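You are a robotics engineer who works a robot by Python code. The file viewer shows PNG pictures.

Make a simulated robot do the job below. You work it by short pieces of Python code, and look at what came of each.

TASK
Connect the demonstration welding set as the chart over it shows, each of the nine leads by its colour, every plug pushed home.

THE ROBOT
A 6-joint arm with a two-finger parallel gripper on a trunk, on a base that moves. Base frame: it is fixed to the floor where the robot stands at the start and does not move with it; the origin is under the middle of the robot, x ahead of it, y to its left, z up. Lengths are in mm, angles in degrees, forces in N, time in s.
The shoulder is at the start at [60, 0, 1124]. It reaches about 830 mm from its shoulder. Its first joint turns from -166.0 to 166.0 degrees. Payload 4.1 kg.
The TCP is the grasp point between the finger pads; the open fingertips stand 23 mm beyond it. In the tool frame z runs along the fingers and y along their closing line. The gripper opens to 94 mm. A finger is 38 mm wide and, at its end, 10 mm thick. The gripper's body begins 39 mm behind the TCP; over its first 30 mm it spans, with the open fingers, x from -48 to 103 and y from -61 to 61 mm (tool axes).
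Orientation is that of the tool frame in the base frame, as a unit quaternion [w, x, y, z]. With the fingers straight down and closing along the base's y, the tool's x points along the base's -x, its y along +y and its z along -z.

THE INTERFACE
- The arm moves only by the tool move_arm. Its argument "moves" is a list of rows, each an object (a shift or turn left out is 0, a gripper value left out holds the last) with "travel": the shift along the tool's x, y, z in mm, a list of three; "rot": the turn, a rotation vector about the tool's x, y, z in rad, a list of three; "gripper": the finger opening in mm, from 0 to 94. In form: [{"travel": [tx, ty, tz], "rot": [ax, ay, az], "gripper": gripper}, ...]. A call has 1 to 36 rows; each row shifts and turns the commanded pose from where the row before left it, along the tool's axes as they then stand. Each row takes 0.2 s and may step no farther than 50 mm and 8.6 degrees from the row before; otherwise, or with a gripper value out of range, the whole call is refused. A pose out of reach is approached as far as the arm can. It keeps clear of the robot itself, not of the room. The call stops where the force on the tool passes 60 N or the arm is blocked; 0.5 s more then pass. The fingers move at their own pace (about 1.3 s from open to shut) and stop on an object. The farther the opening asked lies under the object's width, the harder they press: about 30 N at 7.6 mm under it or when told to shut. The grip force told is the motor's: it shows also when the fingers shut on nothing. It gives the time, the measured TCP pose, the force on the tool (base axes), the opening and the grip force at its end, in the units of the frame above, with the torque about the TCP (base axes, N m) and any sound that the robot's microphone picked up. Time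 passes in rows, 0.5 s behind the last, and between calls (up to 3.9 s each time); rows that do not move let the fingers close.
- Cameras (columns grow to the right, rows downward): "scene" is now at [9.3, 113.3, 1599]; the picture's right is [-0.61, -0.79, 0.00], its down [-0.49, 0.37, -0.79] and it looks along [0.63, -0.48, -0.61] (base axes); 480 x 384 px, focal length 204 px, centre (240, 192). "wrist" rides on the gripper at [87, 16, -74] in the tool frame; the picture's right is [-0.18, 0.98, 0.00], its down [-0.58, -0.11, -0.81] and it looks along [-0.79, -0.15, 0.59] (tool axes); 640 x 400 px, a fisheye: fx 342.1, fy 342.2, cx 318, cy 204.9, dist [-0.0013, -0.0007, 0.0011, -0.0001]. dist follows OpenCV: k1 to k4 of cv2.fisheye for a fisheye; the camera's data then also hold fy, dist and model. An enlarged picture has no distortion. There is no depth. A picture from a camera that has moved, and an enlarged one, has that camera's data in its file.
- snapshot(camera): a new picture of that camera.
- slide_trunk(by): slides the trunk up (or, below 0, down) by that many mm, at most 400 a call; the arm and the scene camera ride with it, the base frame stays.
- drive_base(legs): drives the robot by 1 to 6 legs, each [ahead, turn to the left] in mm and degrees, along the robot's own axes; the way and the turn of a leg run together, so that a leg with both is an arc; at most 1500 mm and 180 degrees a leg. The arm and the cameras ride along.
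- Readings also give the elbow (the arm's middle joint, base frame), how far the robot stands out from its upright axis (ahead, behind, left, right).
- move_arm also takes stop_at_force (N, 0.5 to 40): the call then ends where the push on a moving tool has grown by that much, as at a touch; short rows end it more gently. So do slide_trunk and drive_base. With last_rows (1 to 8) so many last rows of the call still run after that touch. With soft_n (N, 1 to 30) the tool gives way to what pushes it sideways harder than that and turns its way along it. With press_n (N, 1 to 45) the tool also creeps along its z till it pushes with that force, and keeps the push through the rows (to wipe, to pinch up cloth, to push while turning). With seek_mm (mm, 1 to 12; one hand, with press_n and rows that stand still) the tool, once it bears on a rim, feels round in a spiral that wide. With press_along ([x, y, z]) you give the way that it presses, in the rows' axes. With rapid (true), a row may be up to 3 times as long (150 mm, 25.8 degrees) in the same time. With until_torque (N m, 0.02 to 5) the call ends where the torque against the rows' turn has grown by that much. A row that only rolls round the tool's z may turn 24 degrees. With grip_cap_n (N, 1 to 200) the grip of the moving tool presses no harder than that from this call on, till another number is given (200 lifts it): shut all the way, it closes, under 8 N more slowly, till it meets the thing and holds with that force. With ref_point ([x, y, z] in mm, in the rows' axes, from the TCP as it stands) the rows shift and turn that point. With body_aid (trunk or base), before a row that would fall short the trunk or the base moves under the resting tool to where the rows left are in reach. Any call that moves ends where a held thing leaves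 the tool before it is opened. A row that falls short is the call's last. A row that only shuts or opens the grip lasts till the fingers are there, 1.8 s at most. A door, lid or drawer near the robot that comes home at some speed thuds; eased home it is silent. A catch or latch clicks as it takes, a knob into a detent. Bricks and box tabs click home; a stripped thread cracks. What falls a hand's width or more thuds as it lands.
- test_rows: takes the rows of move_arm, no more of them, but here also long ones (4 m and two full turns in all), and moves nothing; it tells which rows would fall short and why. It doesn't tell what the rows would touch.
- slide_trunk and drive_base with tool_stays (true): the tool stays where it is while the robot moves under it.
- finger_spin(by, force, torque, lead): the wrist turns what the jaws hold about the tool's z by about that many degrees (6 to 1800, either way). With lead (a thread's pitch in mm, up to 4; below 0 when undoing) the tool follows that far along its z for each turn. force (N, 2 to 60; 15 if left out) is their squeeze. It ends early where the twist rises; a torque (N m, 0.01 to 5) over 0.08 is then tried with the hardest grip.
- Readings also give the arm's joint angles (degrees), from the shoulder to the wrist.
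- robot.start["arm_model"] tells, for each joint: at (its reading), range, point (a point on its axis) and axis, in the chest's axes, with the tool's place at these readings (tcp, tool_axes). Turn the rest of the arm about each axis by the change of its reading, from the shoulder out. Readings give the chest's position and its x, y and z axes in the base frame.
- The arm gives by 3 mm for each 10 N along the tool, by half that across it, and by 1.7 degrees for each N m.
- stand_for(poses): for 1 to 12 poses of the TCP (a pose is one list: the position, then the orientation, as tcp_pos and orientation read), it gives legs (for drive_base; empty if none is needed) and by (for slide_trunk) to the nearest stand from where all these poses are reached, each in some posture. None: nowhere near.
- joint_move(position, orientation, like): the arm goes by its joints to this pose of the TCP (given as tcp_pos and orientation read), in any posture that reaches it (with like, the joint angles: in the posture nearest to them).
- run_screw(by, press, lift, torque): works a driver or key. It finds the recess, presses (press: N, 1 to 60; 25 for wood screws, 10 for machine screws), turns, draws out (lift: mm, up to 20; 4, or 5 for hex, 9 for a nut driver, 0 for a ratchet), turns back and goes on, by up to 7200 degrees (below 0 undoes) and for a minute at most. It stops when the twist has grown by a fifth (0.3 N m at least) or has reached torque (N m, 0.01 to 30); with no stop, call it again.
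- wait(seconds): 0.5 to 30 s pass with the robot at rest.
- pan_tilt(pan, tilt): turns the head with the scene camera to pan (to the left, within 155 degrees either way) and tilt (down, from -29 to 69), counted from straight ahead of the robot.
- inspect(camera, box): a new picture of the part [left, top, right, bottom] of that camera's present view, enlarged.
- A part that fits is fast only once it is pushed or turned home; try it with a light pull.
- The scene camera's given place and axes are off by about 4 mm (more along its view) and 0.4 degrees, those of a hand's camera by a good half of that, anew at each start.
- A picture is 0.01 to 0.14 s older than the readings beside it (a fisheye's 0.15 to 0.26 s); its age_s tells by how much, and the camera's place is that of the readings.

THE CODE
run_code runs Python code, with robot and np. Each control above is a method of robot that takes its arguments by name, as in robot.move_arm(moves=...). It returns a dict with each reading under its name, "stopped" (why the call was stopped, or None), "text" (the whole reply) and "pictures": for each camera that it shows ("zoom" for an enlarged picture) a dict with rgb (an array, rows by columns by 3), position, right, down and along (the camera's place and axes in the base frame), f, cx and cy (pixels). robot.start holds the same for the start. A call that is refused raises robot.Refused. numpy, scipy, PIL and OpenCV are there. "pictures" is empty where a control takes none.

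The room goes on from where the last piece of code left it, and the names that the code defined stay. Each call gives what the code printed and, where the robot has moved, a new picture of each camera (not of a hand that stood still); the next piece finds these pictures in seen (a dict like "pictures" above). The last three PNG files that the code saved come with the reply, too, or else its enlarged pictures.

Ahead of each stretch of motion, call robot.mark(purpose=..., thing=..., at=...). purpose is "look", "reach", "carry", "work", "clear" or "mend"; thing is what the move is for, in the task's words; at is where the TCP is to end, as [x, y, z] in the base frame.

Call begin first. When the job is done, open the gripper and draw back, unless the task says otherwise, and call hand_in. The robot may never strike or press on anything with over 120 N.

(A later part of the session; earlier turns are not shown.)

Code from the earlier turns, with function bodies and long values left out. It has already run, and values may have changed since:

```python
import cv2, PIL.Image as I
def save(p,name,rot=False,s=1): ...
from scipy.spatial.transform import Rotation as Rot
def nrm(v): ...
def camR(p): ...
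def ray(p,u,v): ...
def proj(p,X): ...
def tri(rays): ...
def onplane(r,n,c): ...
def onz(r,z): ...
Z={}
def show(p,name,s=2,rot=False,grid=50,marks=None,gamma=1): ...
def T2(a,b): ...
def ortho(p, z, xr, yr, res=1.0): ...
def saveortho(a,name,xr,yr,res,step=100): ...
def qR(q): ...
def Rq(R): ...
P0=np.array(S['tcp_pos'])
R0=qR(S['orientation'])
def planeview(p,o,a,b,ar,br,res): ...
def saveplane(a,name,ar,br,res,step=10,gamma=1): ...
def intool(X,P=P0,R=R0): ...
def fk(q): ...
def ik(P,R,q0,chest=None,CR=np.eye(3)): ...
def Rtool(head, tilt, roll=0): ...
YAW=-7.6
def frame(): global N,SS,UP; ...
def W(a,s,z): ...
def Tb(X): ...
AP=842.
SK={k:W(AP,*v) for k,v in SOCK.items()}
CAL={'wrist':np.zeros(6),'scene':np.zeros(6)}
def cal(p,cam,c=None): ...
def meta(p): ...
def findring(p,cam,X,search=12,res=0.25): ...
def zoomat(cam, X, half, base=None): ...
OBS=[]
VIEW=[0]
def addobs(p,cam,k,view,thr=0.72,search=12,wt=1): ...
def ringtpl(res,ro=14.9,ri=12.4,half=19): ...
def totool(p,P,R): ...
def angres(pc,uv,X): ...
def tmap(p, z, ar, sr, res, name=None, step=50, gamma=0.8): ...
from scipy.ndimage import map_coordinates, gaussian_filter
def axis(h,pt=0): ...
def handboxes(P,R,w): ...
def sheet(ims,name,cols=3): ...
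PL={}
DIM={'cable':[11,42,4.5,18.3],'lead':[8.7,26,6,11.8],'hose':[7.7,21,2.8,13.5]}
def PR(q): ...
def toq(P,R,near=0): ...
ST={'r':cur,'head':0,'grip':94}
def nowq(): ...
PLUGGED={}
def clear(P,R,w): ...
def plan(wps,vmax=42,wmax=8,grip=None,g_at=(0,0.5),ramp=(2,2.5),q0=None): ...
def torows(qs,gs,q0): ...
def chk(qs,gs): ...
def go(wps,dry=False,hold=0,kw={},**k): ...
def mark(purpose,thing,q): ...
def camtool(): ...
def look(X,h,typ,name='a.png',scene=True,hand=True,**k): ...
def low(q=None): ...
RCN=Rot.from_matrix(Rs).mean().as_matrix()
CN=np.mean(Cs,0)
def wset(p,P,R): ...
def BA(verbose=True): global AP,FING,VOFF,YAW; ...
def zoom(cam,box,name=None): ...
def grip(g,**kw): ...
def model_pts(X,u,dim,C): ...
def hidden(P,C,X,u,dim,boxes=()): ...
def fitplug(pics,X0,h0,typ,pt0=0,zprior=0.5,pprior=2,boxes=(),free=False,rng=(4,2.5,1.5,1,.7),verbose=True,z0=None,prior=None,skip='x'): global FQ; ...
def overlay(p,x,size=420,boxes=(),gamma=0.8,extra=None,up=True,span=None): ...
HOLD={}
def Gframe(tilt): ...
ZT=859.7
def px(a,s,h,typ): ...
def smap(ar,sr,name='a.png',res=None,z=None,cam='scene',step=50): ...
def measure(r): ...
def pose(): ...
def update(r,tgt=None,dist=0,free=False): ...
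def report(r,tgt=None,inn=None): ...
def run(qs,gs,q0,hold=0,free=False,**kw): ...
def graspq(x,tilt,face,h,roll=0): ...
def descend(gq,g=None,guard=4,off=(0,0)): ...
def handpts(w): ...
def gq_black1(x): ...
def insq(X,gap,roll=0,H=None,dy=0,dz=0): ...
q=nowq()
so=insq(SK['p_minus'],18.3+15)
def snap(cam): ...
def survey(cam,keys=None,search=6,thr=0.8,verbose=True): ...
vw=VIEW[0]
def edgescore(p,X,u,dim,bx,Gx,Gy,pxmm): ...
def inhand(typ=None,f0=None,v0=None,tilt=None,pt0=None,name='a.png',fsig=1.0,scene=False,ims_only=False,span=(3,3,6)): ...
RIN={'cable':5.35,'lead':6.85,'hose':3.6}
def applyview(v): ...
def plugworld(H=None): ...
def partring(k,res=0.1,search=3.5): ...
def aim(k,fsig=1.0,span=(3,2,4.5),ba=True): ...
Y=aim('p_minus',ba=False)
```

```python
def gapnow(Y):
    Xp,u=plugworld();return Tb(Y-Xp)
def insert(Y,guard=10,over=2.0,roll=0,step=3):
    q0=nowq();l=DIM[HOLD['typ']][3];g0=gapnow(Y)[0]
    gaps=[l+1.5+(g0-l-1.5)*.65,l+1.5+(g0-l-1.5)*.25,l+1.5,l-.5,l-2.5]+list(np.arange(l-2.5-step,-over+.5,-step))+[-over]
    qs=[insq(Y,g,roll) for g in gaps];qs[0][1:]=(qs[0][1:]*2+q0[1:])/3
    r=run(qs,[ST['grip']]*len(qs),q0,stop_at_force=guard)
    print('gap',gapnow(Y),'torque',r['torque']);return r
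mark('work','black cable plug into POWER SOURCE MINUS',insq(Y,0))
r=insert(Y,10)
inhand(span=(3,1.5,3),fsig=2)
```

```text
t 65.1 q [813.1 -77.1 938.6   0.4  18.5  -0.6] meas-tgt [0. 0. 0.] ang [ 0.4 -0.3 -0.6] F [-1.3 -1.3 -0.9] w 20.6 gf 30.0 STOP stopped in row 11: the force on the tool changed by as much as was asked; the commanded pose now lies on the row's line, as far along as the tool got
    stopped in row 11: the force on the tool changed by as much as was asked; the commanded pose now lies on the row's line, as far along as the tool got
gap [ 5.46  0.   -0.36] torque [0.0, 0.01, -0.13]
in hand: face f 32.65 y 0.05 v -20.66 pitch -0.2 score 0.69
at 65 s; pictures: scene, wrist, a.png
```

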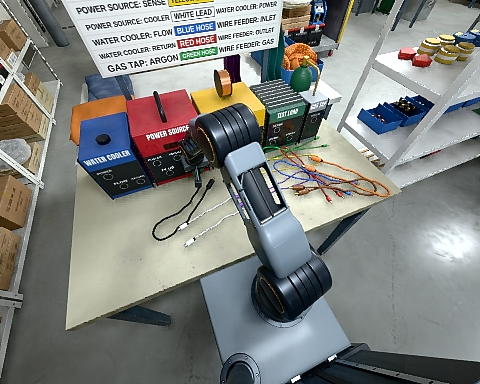

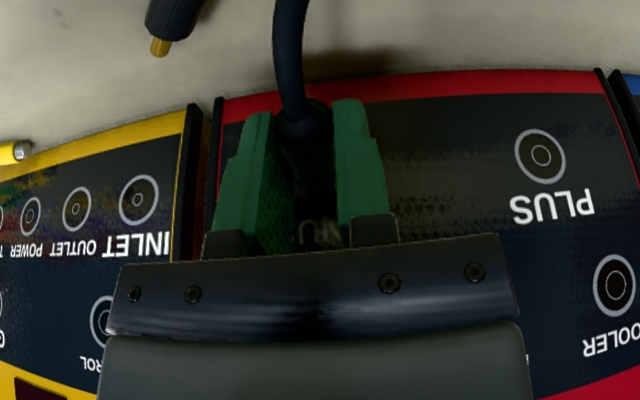

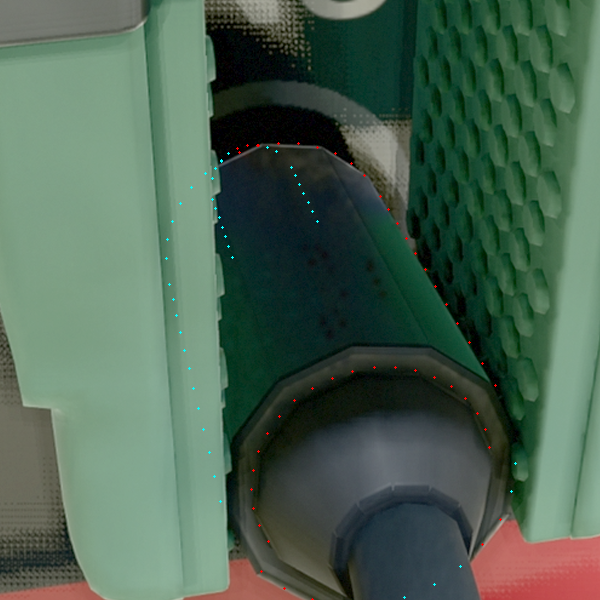

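```python
def push(d,guard,step=1.5,**k):
    q0=nowq();n=int(np.ceil(abs(d)/step));qs=[q0+[d*(i+1)/n,0,0,0,0,0] for i in range(n)]
    r=run(qs,[ST['grip']]*n,q0,stop_at_force=guard,**k);return r
r=push(12,28);print(gapnow(Y),r['torque'])
def seat(k,name='a.png'):
    survey('wrist');v=VIEW[0]
    if any(o['view']==v for o in OBS): BA(False);applyview(v)
    ims=inhand(ims_only=True,span=(4,1.5,3),fsig=3)
    Y,c,y,im=partring(k,search=2);sheet(ims+[im],name)
    print('ring %.2f'%c,y.round(2),'gap',gapnow(Y),'hand to panel %.1f'%clear(*pose(),ST['r']['width'])[0])
seat('p_minus')
```

```text
t 67.1 q [821.6 -76.9 938.    0.3  18.4  -0.5] meas-tgt [-6.8  0.2 -1.2] ang [-0.1 -0.2  0. ] F [-13.3  -2.1  -0.6] w 20.6 gf 30.2 
    heard: snap
[-2.76 -0.17 -0.17] [-0.05, 0.29, -0.21]
wrist {'p_cooler': (0.96, [-2.7, 0.1]), 'p_plus': (0.94, [-2.5, 2.0]), 'f_inlet': (0.96, [3.0, 2.6]), 'f_outlet': (0.96, [4.3, 2.8]), 'f_power': (0.95, [5.8, 2.9])}
in hand: face f 32.15 y -0.02 v -20.14 pitch 1.1 score 0.66
ring 0.60 [7.35 3.46 1.  ] gap [ 0.91 -7.52 -3.22] hand to panel 2.6
at 67 s; pictures: scene, wrist, a.png
```

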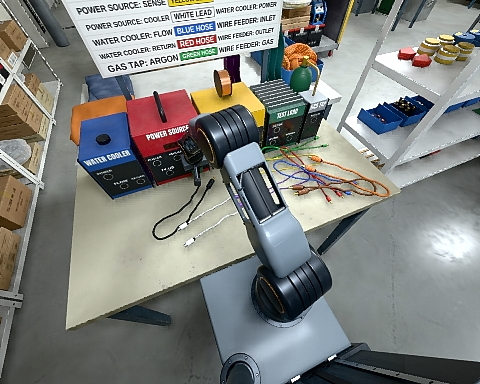

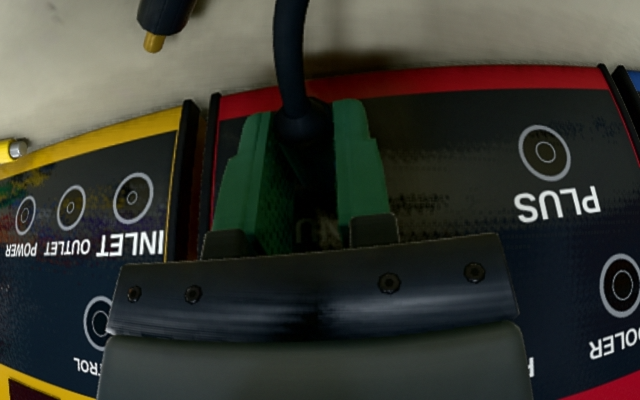

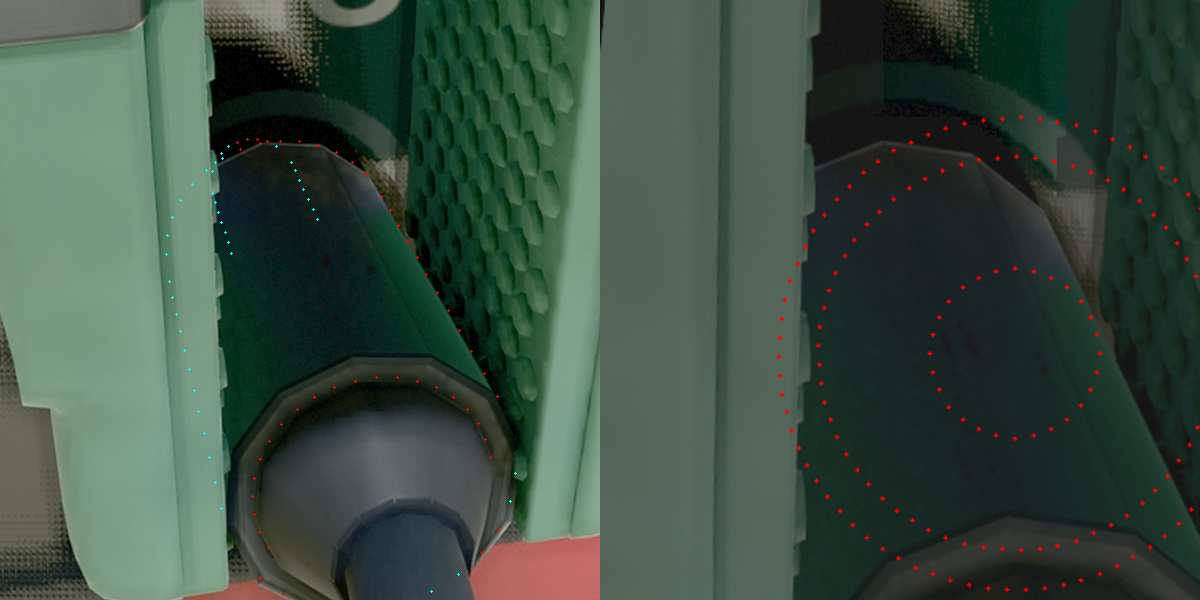

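```python
OBS[:]=[o for o in OBS if o['view']!=VIEW[0]];BA(False)
def pull(d):
    q0=nowq();qs=[q0+[-d*f,0,0,0,0,0] for f in (.45,.8,1,1,1)]
    return run(qs,[ST['grip']]*5,q0,free=True)
a0=Tb(measure(ST['r'])[0])[0]
r=pull(8.8);print('moved',nowq()[0]-a0,r['torque'])
```

```text
t 68.2 q [817.8 -76.6 937.2   0.2  19.   -0.2] meas-tgt [0. 0. 0.] ang [-0.   0.9  0.2] F [ 5.4 -0.8 -1.7] w 20.6 gf 29.8 
    mean force: [4.77, -0.68, -1.32]
moved -0.4379304538275619 [0.02, -0.04, -0.15]
at 68 s; pictures: scene, wrist
```

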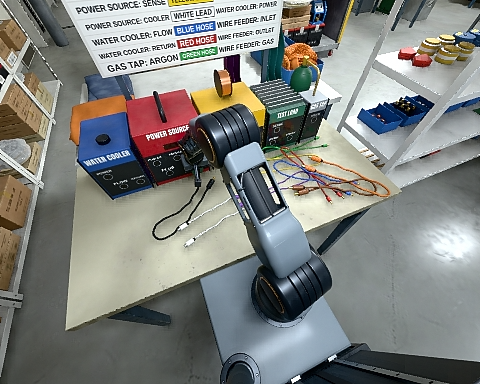

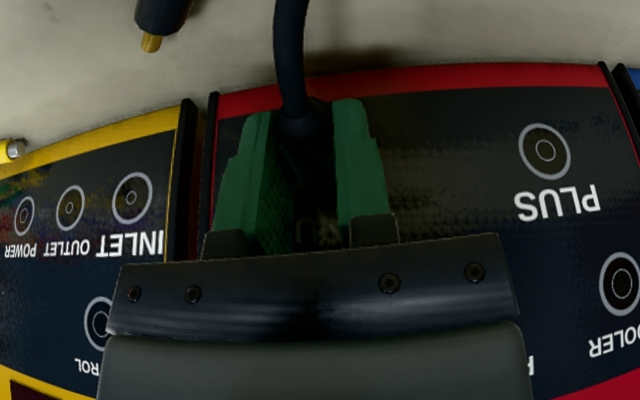

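```python
PLUGGED['p_minus']='cable'
def release(w):
    q=nowq();r=run([q+[1.5,0,0,0,0,0]]*2,[w,w],q,free=True);return r
mark('clear','black cable plug',nowq()+[-20,0,50,0,0,0])
r=release(36)
_=smap((480,860),(-330,260),'a.png')
_=smap((700,865),(-420,-40),'b.png',cam='wrist',step=20)
```

```text
t 69.1 q [817.1 -76.8 937.7   0.2  19.   -0.3] meas-tgt [0. 0. 0.] ang [-0.   0.1 -0.1] F [ 0.5 -0.5  1. ] w 35.5 gf 0.0
at 69 s; pictures: scene, wrist, a.png, b.png
```

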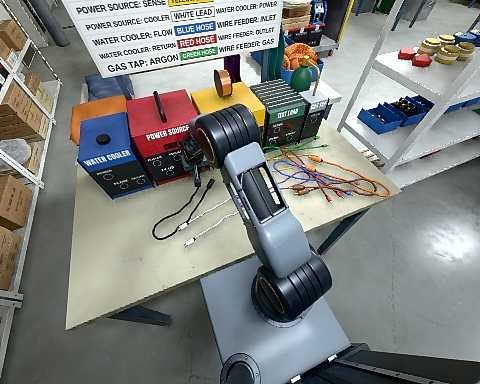

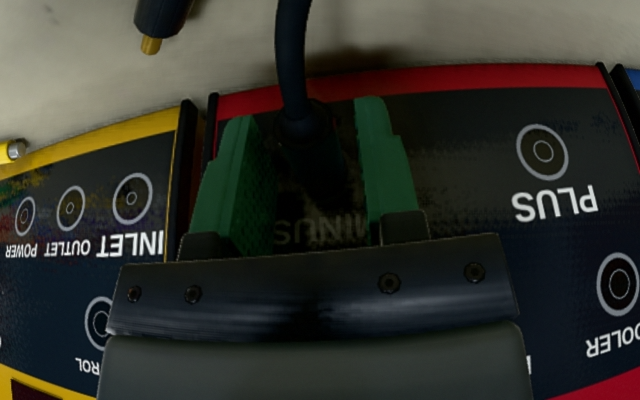

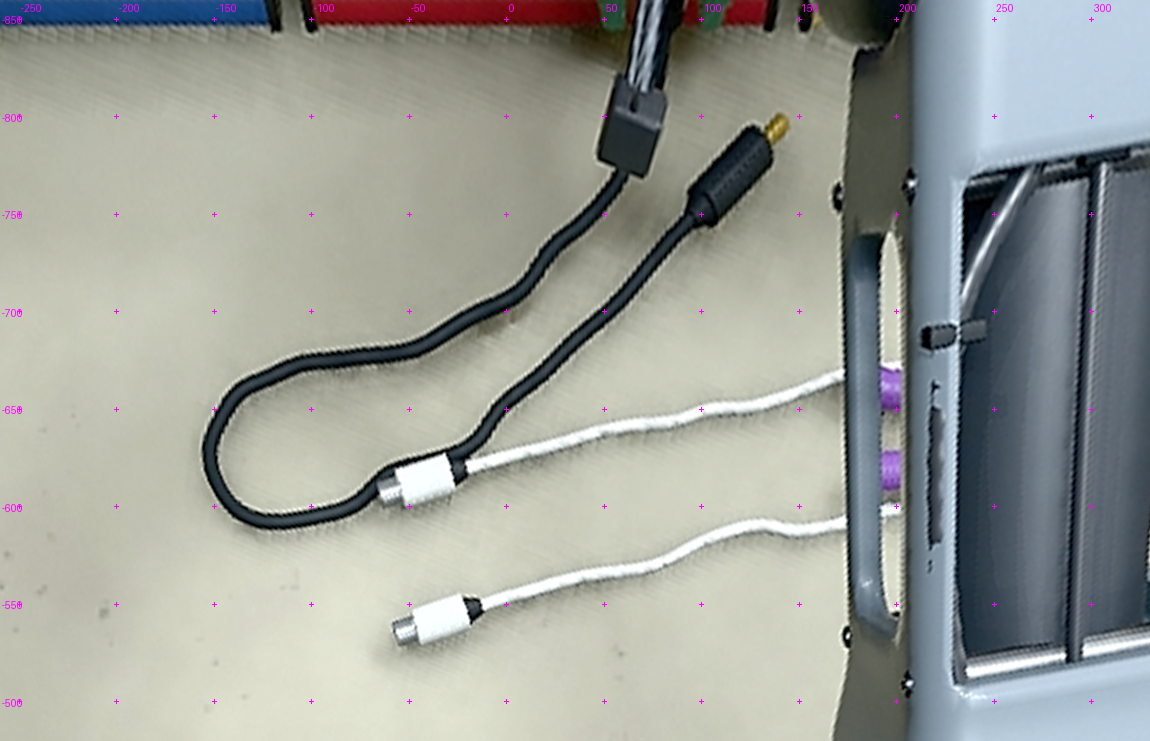

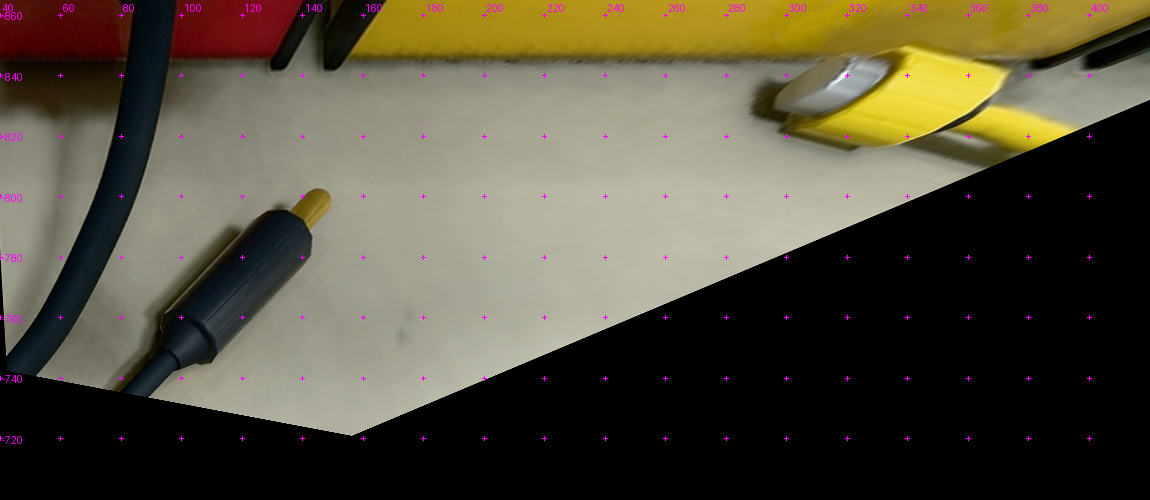

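```python
def fit2(a,s,h,typ,z=None,cams=('wrist','scene'),name='a.png',pt0=0,zprior=1.0,rng=(6,4,2.5,1.5,1,.7),**k):
    X=W(a,s,z or ZT+DIM[typ][0]*.98);c=X-axis(h+YAW)*DIM[typ][1]*.3
    pics=[zoomat(cm,c,DIM[typ][1]*.5+26,snap(cm)) for cm in cams];pics=[cal(p,cm) for p,cm in zip(pics,cams) if p is not None]
    bx=handboxes(*pose(),ST['r']['width'])
    x=fitplug(pics,X,h+YAW,typ,boxes=bx,rng=rng,pt0=pt0,zprior=zprior,z0=z,**k)
    sheet([overlay(p,x,480,bx) for p in pics],name);return x
x=fit2(785,-131,-42,'cable')
gq=graspq(x,18,34,7.5,-7);hq=gq+[0,0,32,0,0,0];print(gq)
q=nowq()
mark('reach','other black cable plug',gq)
r=go([q+[-8,0,28,0,0,0],[785,-100,962,-25,18,-4],hq],vmax=28)
x=look(x,x[3],'cable',name='b.png',rng=(3,2,1,.7),skip='xc')
```

```text
face [ 782.44 -128.78  870.43] head(table) -43.2 pitch -0.7  n 71 med 0.05
[ 759.33 -103.72  890.52  -43.17   18.     -7.  ]
rows 9 min panel gap 6.5 table gap 31.9 ik err 0.0 
 j min [-14.  39.   0.  92. -30.  26.  16.] max [-11.  43.   0.  97.  -8.  39.  80.] end [-14.  43.   0.  97. -30.  39.  80.]
t 71.4 q [ 759.1 -104.5  922.5  -43.2   17.9   -7. ] meas-tgt [-0.4 -1.4 -0. ] ang [-0.1 -0.1  0. ] F [ 0.5 -0.3  2.3] w 35.2 gf 0.0 
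face [ 781.52 -131.76  870.02] head(table) -44.4 pitch 0.4  n 55 med 0.15
at 71 s; pictures: scene, wrist, a.png, b.png
```

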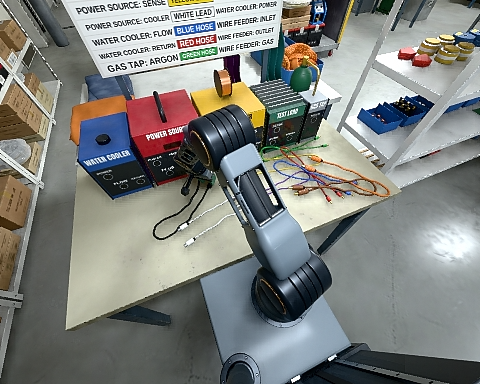

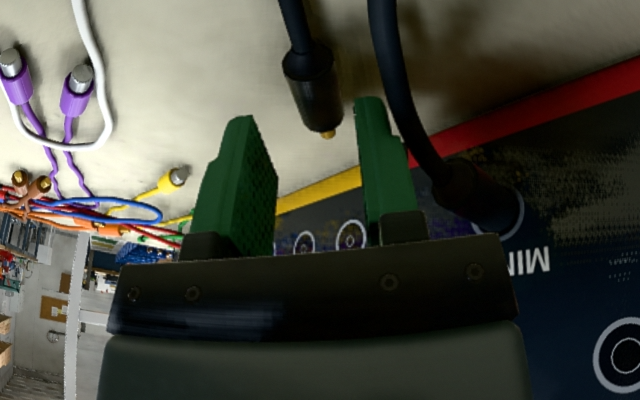

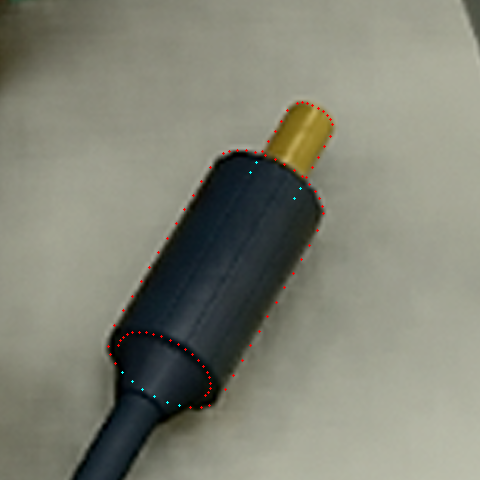

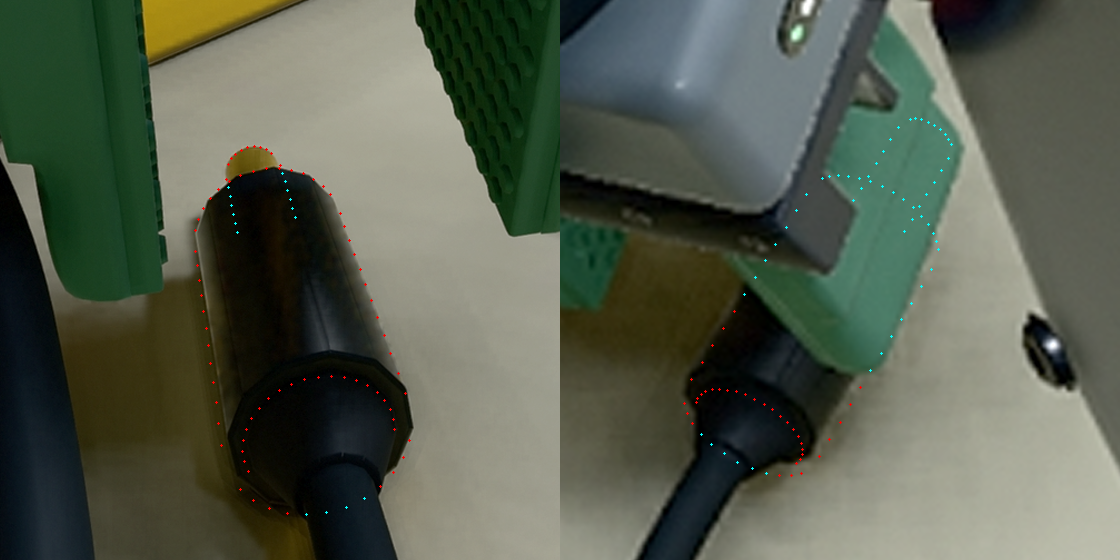

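```python
gq=graspq(x,18,34,7.3,-7)
r=descend(gq,33,guard=6)
if not r['stopped'] or nowq()[2]<gq[2]+2.5:
    r=grip(0);HOLD.clear();inhand('cable',34,-20.5,18,0,fsig=3)
```

```text
t 73.3 q [ 758.8 -105.9  890.9  -44.4   18.    -7. ] meas-tgt [-0.4  0.8  1.5] ang [ 0.  0. -0.] F [-2.3 -1.8  3.5] w 32.4 gf 0.1 
t 74.3 q [ 758.8 -105.9  890.9  -44.4   18.    -7. ]  F [-0.1 -1.4  2.4] w 20.2 gf 30.5 
    mean force: [-1.46, -0.81, 2.85]
in hand: face f 35.61 y 0.11 v -20.95 pitch -0.4 score 0.75
at 74 s; pictures: scene, wrist, a.png
```

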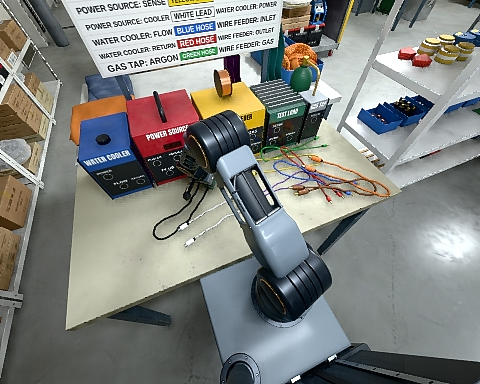

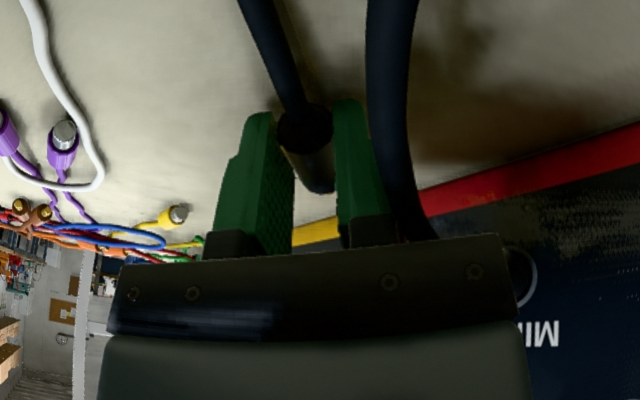

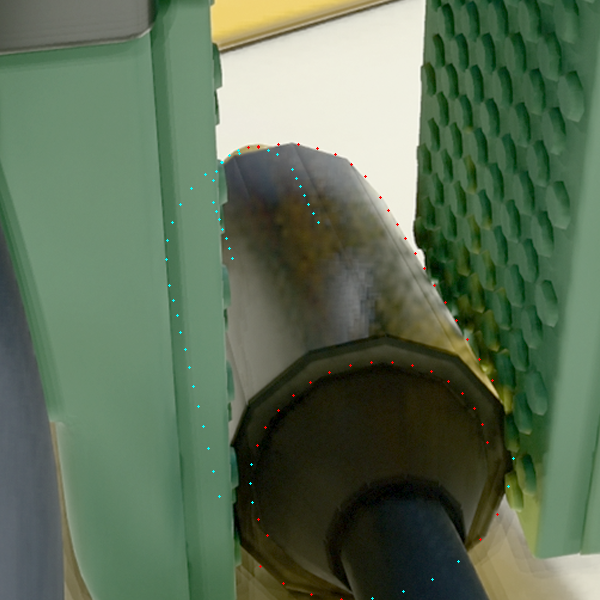

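```python
q=nowq();so=insq(SK['t_work'],18.3+22)+[0,0,22,0,0,0]
mark('carry','black cable plug to TEST LOAD WORK',insq(SK['t_work'],0))
r=go([q+[-3,-10,45,0,0,2],[738,-260,1005,-42,18,0],[748,-420,995,-14,18,0],so],vmax=32)
p=zoom('wrist',[170,30,470,260]);show(p,'b.png',1.4,rot=True,gamma=.7)
_=smap((480,860),(-330,260),'c.png')
```

```text
rows 16 min panel gap 46.0 table gap 11.8 ik err 0.0 
 j min [-14.  27.   0.  81. -32.  29. -44.] max [ 32.  47.   0. 108.  16.  38.  83.] end [ 32.  47.   0.  81.  16.  37. -44.]
t 78.0 q [ 776.6 -457.1  960.7    0.    18.3   -0.2] meas-tgt [2.1 0.3 1.4] ang [ 0.  -0.1 -0.2] F [ 0.3  0.9 -0.8] w 20.2 gf 30.0
at 78 s; pictures: scene, wrist, b.png, c.png
```

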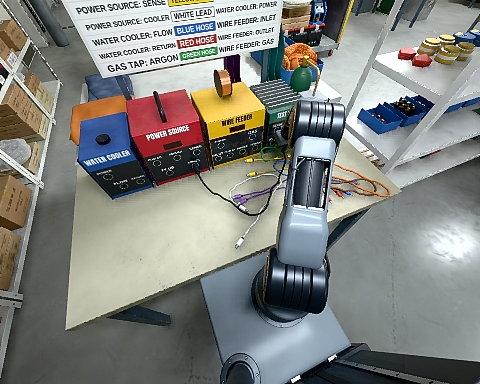

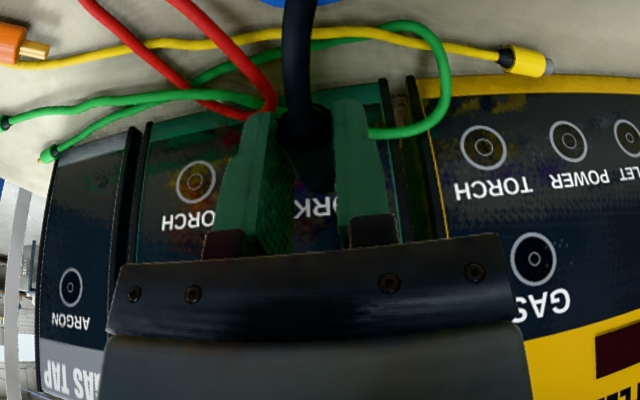

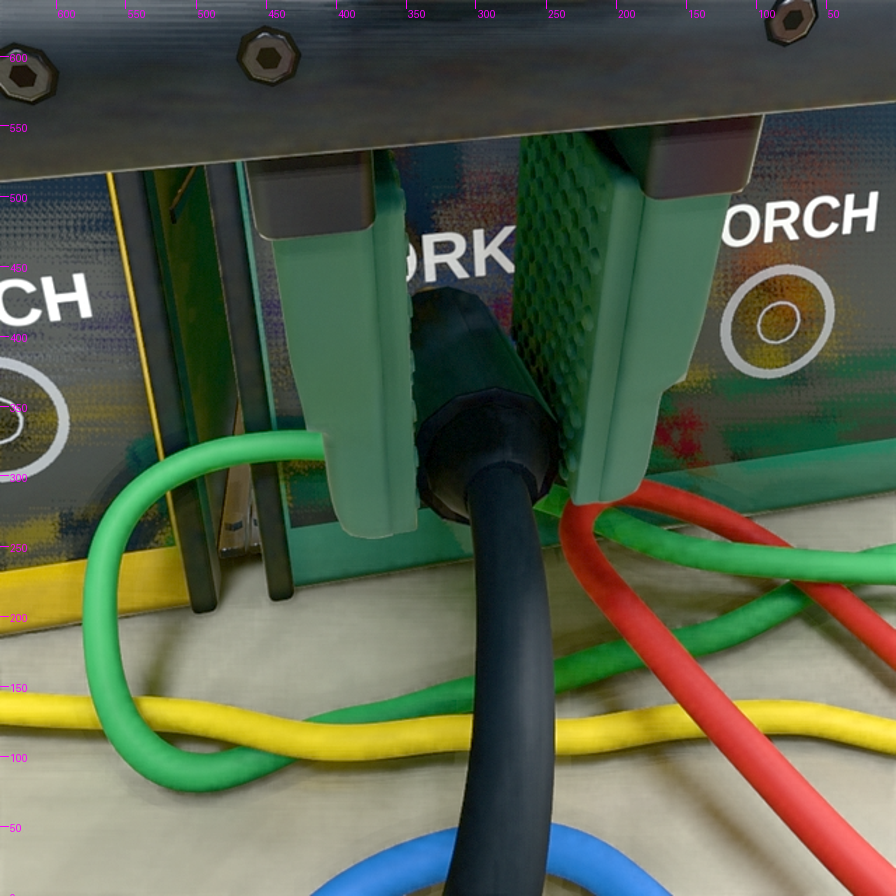

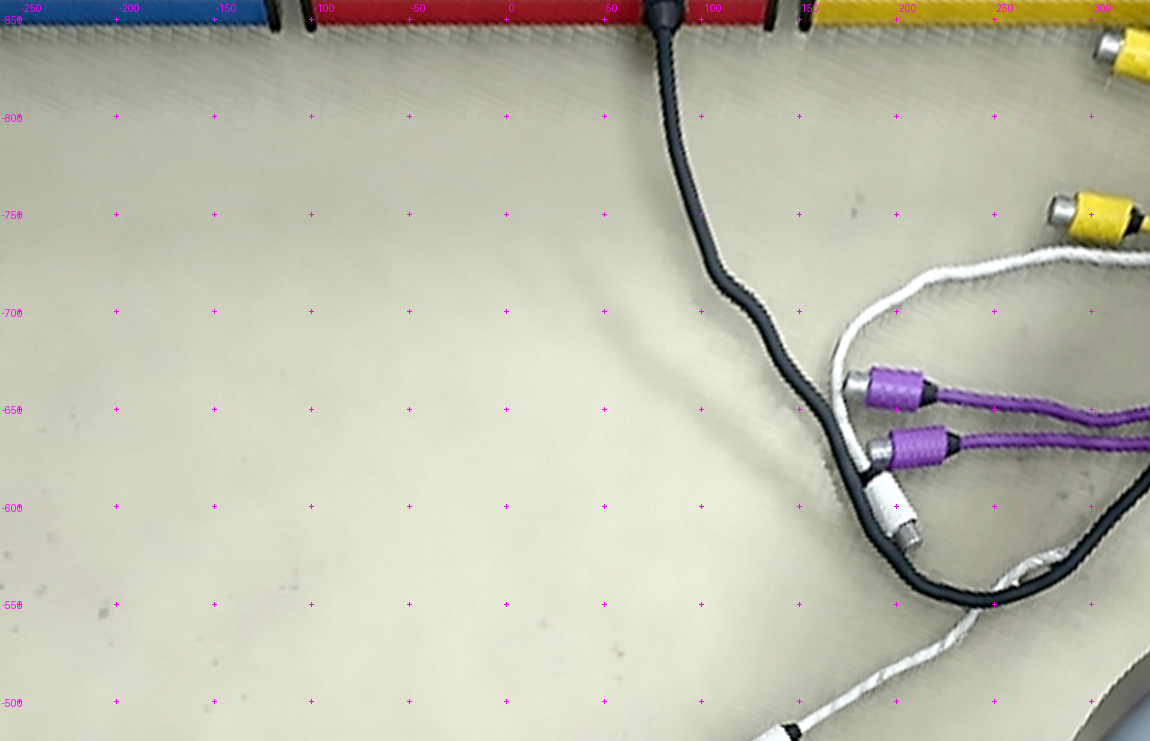

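```python
survey('wrist');v=VIEW[0];BA(False);applyview(v);print(VOFF[v],nowq())
def cmask(p,col):
    h=cv2.cvtColor(p['rgb'],cv2.COLOR_RGB2HSV).astype(int);H,S_,V=h[...,0]*2,h[...,1],h[...,2]
    return {'green':(H>105)&(H<148)&(S_>110)&(V>70),'red':((H<10)|(H>345))&(S_>130)&(V>70),'blue':(H>200)&(H<230)&(S_>130)&(V>80),'yellow':(H>42)&(H<62)&(S_>140)&(V>110),'purple':(H>260)&(H<300)&(S_>80),'orange':(H>15)&(H<35)&(S_>150)&(V>150)}[col]
from scipy.ndimage import distance_transform_edt as edt
def carve(pics,col,ar,sr,zr,res=1.5):
    G=np.array(np.meshgrid(np.arange(*ar,res),np.arange(*sr,res),np.arange(*zr,res),indexing='ij')).reshape(3,-1).T
    Pw=G[:,:1]*N+G[:,1:2]*SS+G[:,2:]*UP;sc_=np.full(len(G),9.)
    for p in pics:
        d=edt(cmask(p,col));uv=proj(p,Pw);dist=np.linalg.norm(Pw-p['position'],axis=1)
        sc_=np.minimum(sc_,map_coordinates(d,[uv[:,1]-.5,uv[:,0]-.5],order=1)*dist/p['f'])
    return G,sc_
pics=[cal(wset(Z['w1'],P0,R0),'wrist'),cal(Z['s1'],'scene'),cal(wset(Z['w1'],P0,R0),'wrist')]
ps=cal(zoomat('scene',W(820,-450,890),90),'scene')
G,sc_=carve(pics[:2]+[ps],'green',(780,852),(-480,-400),(875,930))
for s_ in range(-480,-400,10):
    m=(np.abs(G[:,1]-s_)<1);j=np.argmax(np.where(m,sc_,-1));print(G[j],sc_[j].round(1))
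show(ps,'a.png',2)
```

```text
wrist {'f_outlet': (0.89, [0.9, -0.6]), 'f_power': (0.91, [0.6, -0.6]), 'f_torch': (0.91, [0.4, -0.5]), 'f_gas': (0.87, [0.7, -0.2]), 't_torch': (0.88, [-0.5, -0.1]), 'g_argon': (0.89, [-1.2, 0.3])}
[-0.05  0.24  0.39  0.06  0.04  0.06] [ 777.25 -456.77  960.73    0.09   18.3    -0.11]
[ 780. -480.  875.] 0.0
[ 780.  -469.5  875. ] 0.0
[ 843.  -460.5  896. ] 0.8
[ 841.5 -450.   900.5] 1.7
[ 847.5 -439.5  900.5] 2.9
[ 849.  -430.5  902. ] 3.1
[ 846.  -420.   906.5] 3.0
[ 846.  -409.5  905. ] 3.0
at 78 s; pictures: a.png
```

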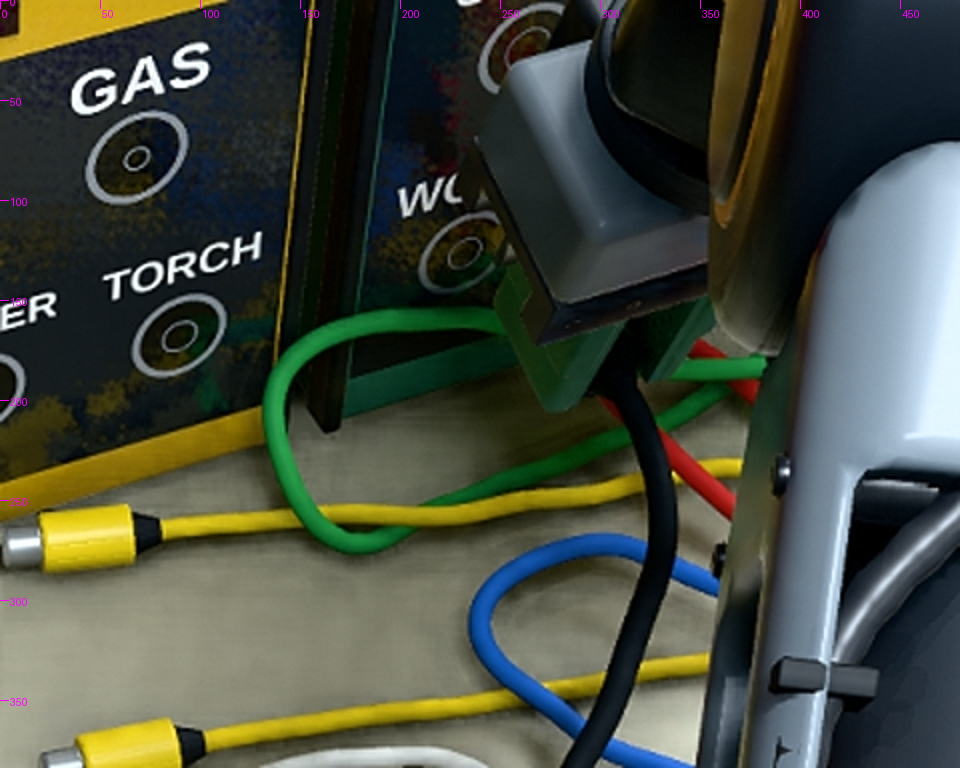

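```python
inhand(span=(2,1.5,3),fsig=1.5)
def approach(k,gap=9,roll=0):
    so=insq(SK[k],DIM[HOLD['typ']][3]+gap,roll);return go([so],vmax=14)
def home(Y,guard=20,over=6,roll=0):
    q0=nowq();l=DIM[HOLD['typ']][3];g0=gapnow(Y)[0]
    n=max(2,int(np.ceil((g0-l-1.5)/4.5)))
    gaps=list(np.linspace(g0,l+1.5,n+1)[1:])+[l-.7,l-3]+list(np.arange(l-6,-over+1,-3))+[-over]
    qs=[insq(Y,g,roll) for g in gaps]
    e=q0-insq(Y,g0,roll);e[0]=0
    m=max(1,n-1)
    for i in range(m): qs[i]=qs[i]+e*(1-(i+1)/m)
    r=run(qs,[ST['grip']]*len(qs),q0,stop_at_force=guard,free=True)
    print('gap',gapnow(Y),'torque',r['torque']);return r
mark('work','black cable plug into TEST LOAD WORK',insq(SK['t_work'],0))
r=approach('t_work',12)
Y=aim('t_work')
```

```text
in hand: face f 36.09 y 0.01 v -21.34 pitch -0.5 score 0.73
rows 4 min panel gap 36.6 table gap 50.8 ik err 0.0 
 j min [ 32.  48.   0.  79.  16.  36. -44.] max [ 32.  51.   0.  80.  17.  37. -44.] end [ 32.  51.   0.  79.  17.  36. -44.]
t 79.2 q [ 785.1 -456.3  938.4   -0.    18.4   -0.1] meas-tgt [0.8 0.9 0.2] ang [-0.  -0.  -0.1] F [ 0.6  1.4 -1.2] w 20.2 gf 29.9 
wrist {'f_power': (0.94, [-1.1, 0.1]), 'f_torch': (0.93, [-0.8, -0.3]), 'f_gas': (0.9, [-1.1, -0.3]), 't_torch': (0.88, [-1.1, -1.0]), 'g_argon': (0.86, [-2.6, -1.1])}
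in hand: face f 36.39 y -0.02 v -21.55 pitch -0.4 score 0.74
ring fit 0.90 shift (right,down,scale) [ 0.03 -0.07  1.  ] | tip - hole (a,s,z) [-11.08   0.95   0.3 ] axis [0.2 0.1] AP 851.3
at 79 s; pictures: scene, wrist, a.png
```

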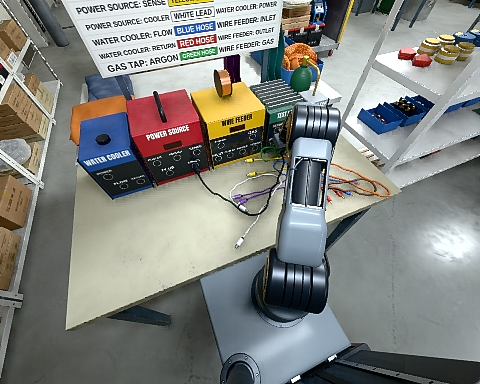

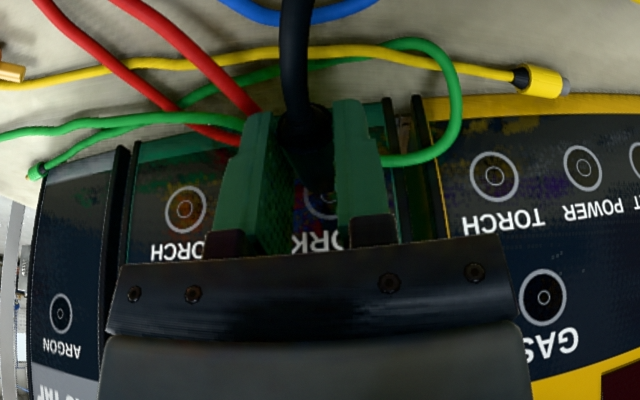

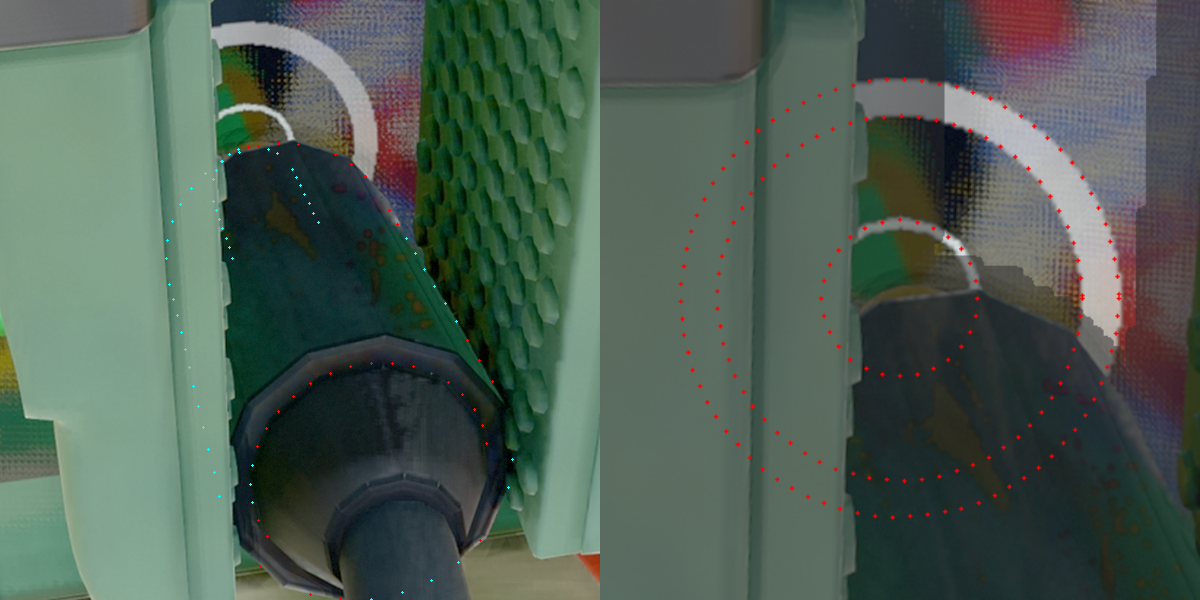

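```python
def finish(k,Y,guard=22,over=6,roll=0,pulln=4.0,kst=2.05):
    r=home(Y,guard,over,roll)
    if 'snap' not in r['text'] and 'click' not in r['text']: print('NO SNAP');return False
    F=-Tb(r['ft_force'])[0];a0=nowq()[0]
    r=pull((max(F,0)+pulln)/kst);m=[l for l in r['text'].split('\n') if l.startswith('mean force')]
    Fm=Tb(eval(m[0].split(':')[1]))[0] if m else Tb(r['ft_force'])[0]
    print('pull %.1f N, moved %.1f'%(Fm,nowq()[0]-a0),'gap',gapnow(Y))
    ok=Fm>1.5 and gapnow(Y)[0]<3
    if ok: PLUGGED[k]=HOLD['typ']
    return ok
ok=finish('t_work',Y);print(ok)
if ok:
    mark('clear','black cable plug',nowq()+[-20,0,50,0,0,0]);r=release(36)
_=smap((400,860),(-520,0),'a.png')
_=smap((760,865),(-440,-270),'b.png',cam='wrist',step=10)
```

```text
t 82.0 q [ 814.2 -456.6  938.2    0.1   17.9    0.3] meas-tgt [0. 0. 0.] ang [ 0.1 -0.5  0.3] F [-15.1   2.    0.7] w 20.2 gf 30.4 
    heard: snap
gap [ 0.69 -0.3   0.74] torque [0.07, 0.26, 0.03]
t 83.0 q [ 814.2 -457.1  938.3    0.1   18.5    0. ] meas-tgt [0. 0. 0.] ang [-0.1  0.6 -0.3] F [ 5.5  0.5 -0.6] w 20.2 gf 29.5 
    mean force: [4.27, -0.19, -1.3]
pull 4.3 N, moved 0.0 gap [0.45 0.4  0.25]
True
t 83.7 q [ 812.4 -458.1  938.5   -0.1   18.5   -0. ] meas-tgt [0. 0. 0.] ang [-0.2  0.1 -0.1] F [ 0.2 -0.5  0.6] w 36.4 gf 0.1
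at 84 s; pictures: scene, wrist, a.png, b.png
```

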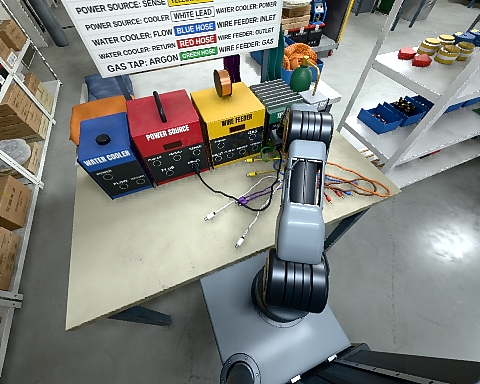

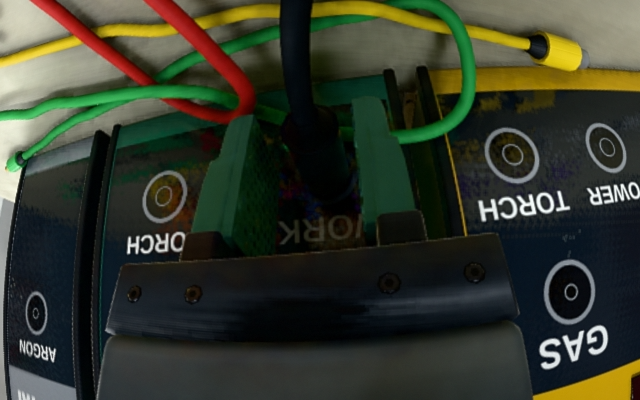

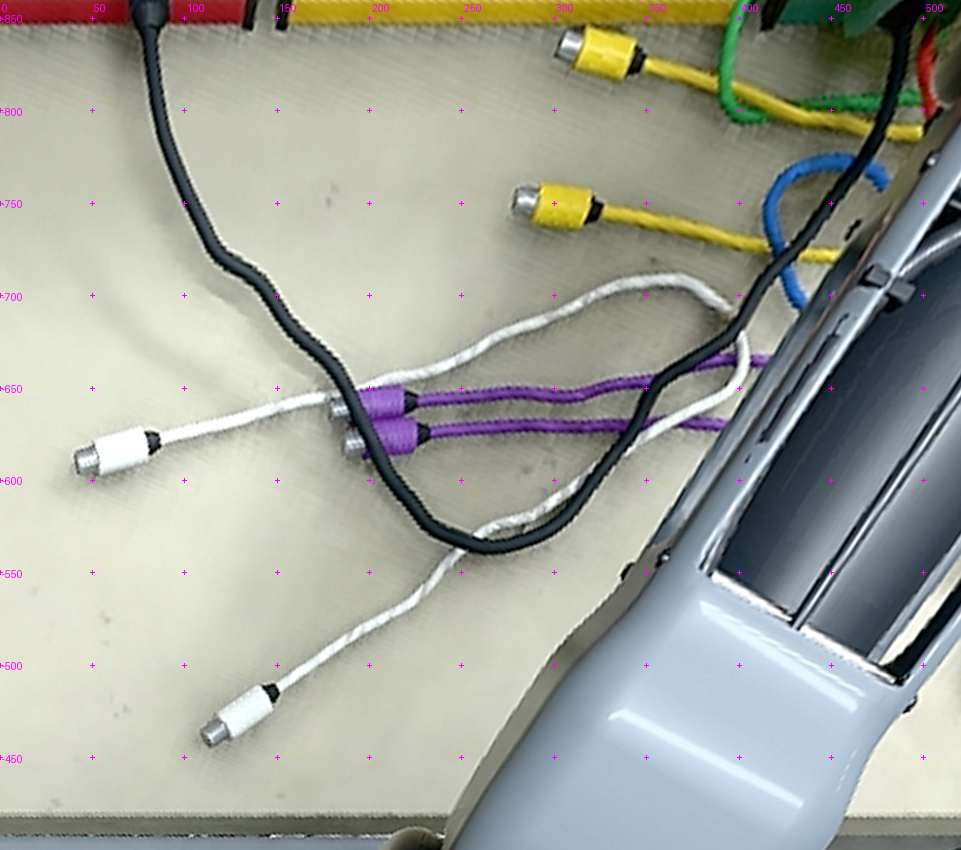

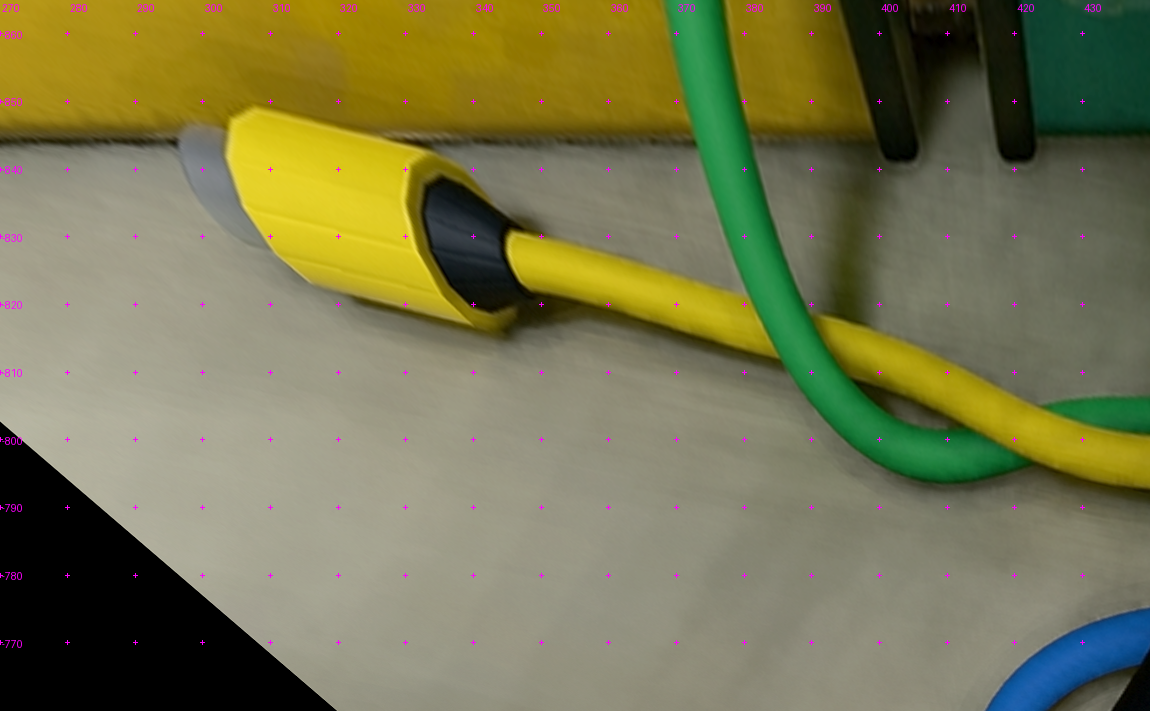

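```python
survey('wrist');v=VIEW[0];BA(False);applyview(v)
x=fit2(836,-311,75,'lead',rng=(4,2.5,1.5,1,.7));PL['y1']=x
x2=fit2(751,-292,85,'lead',cams=('scene',),name='b.png');PL['y2']=x2
def side(q,d):
    h=np.radians(q[3]);return q+np.array([-np.sin(h)*d,np.cos(h)*d,0,0,0,0])
def fwd(q,d):
    h=np.radians(q[3]);return q+np.array([np.cos(h)*d,np.sin(h)*d,0,0,0,0])
for face in (44,48,52):
    gq=side(graspq(x,10,face,6.6,-2),25);P,R=PR(gq);H=P+handpts(70)@R.T;a=H@N;j=np.argsort(-a)[:4]
    print(face,gq,clear(P,R,70),handpts(70)[j].tolist(),AP-a[j])
```

```text
wrist {'f_power': (0.96, [-2.1, -0.1]), 'f_torch': (0.95, [-1.4, -0.0]), 'f_gas': (0.95, [-1.6, -0.7]), 't_torch': (0.91, [-0.4, 0.1]), 'g_argon': (0.92, [-0.1, 0.1])}
face [ 833.27 -313.87  868.64] head(table) 73.5 pitch -3.5  n 144 med 0.08
face [ 750.31 -290.31  868.37] head(table) 80.4 pitch -0.3  n 67 med 0.03
44 [ 796.19 -348.8   887.98   73.55   10.     -2.  ] (np.float64(4.314462016155289), np.float64(0.7785378875520337)) [[-26.0, -49.0, -39.0], [-19.0, -50.0, -35.0], [-19.0, -47.0, 0.0], [-19.0, -45.0, 23.0]] [4.31 4.94 4.94 4.97]
48 [ 795.05 -352.64  887.98   73.55   10.     -2.  ] (np.float64(5.447319576142149), np.float64(0.7785378875520337)) [[-26.0, -49.0, -39.0], [-19.0, -50.0, -35.0], [-19.0, -47.0, 0.0], [-19.0, -45.0, 23.0]] [5.45 6.07 6.07 6.1 ]
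52 [ 793.92 -356.47  887.98   73.55   10.     -2.  ] (np.float64(6.58017713612935), np.float64(0.7785378875520337)) [[-26.0, -49.0, -39.0], [-19.0, -50.0, -35.0], [-19.0, -47.0, 0.0], [-19.0, -45.0, 23.0]] [6.58 7.2  7.21 7.23]
at 84 s; pictures: a.png, b.png
```

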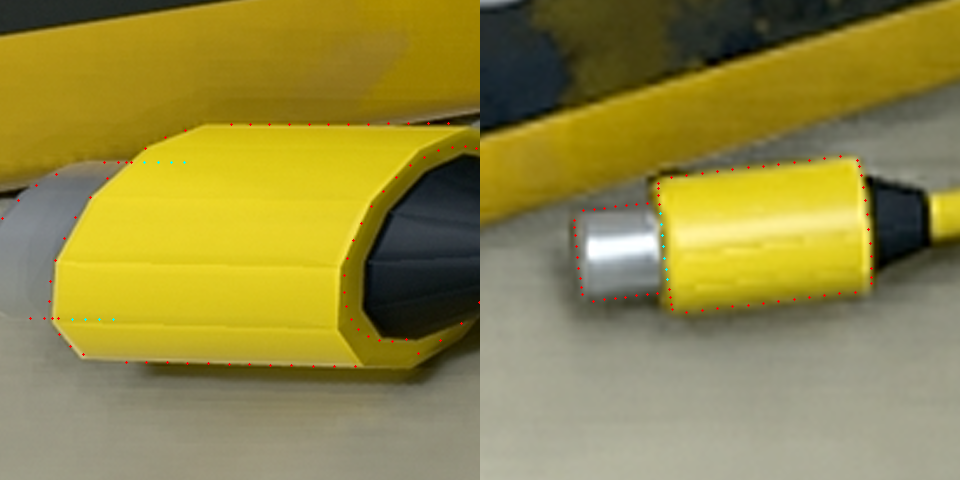

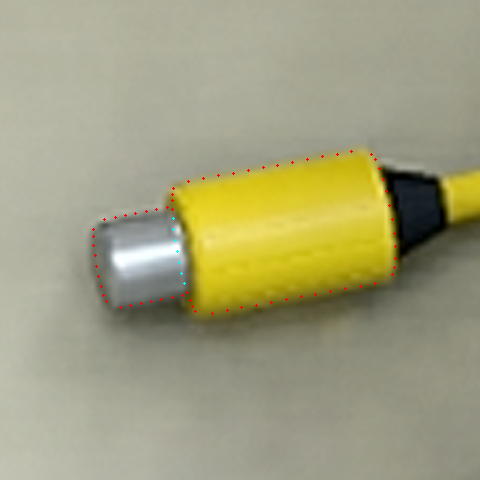

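```python
def gq_y1(x):
    xx=x.copy();xx[2]=ZT+8.7
    return side(graspq(xx,12,39,7,-2),23.2)
gq=gq_y1(x);print(gq,clear(*PR(gq),68));hq=gq+[-5,0,45,0,0,0];q=nowq()
mark('reach','yellow lead plug',gq)
r=go([q+[-10,0,36,0,0,0],[778,-400,985,35,14,0],hq+[-4,-6,18,-8,0,0],hq],vmax=30,grip=68,g_at=(.35,))
survey('wrist');v=VIEW[0]
if any(o['view']==v for o in OBS): BA(False);applyview(v);print(VOFF[v])
x=look(x,x[3],'lead',rng=(3,2,1,.7),pt0=-2)
```

```text
[ 799.33 -344.51  887.84   73.55   12.     -2.  ] (np.float64(1.6239812205031967), np.float64(0.16868635595631076))
rows 13 min panel gap 6.6 table gap 45.2 ik err 0.0 
 j min [  22.   45.    0.   72.   15.   40. -106.] max [ 31.  54.   0.  80.  17.  52. -41.] end [  22.   52.    0.   76.   15.   52. -106.]
t 86.7 q [ 795.  -343.9  933.1   73.6   11.9   -1.9] meas-tgt [1.2 1.2 0.5] ang [ 0.  -0.1  0.1] F [-0.6  0.   0.5] w 68.3 gf 0.0 
wrist {'f_power': (0.85, [2.3, -1.3])}
[-0.5   0.2  -0.09 -0.07 -0.19 -0.01]
face [ 833.92 -313.43  868.46] head(table) 75.6 pitch -0.7  n 81 med 0.05
at 87 s; pictures: scene, wrist, a.png
```

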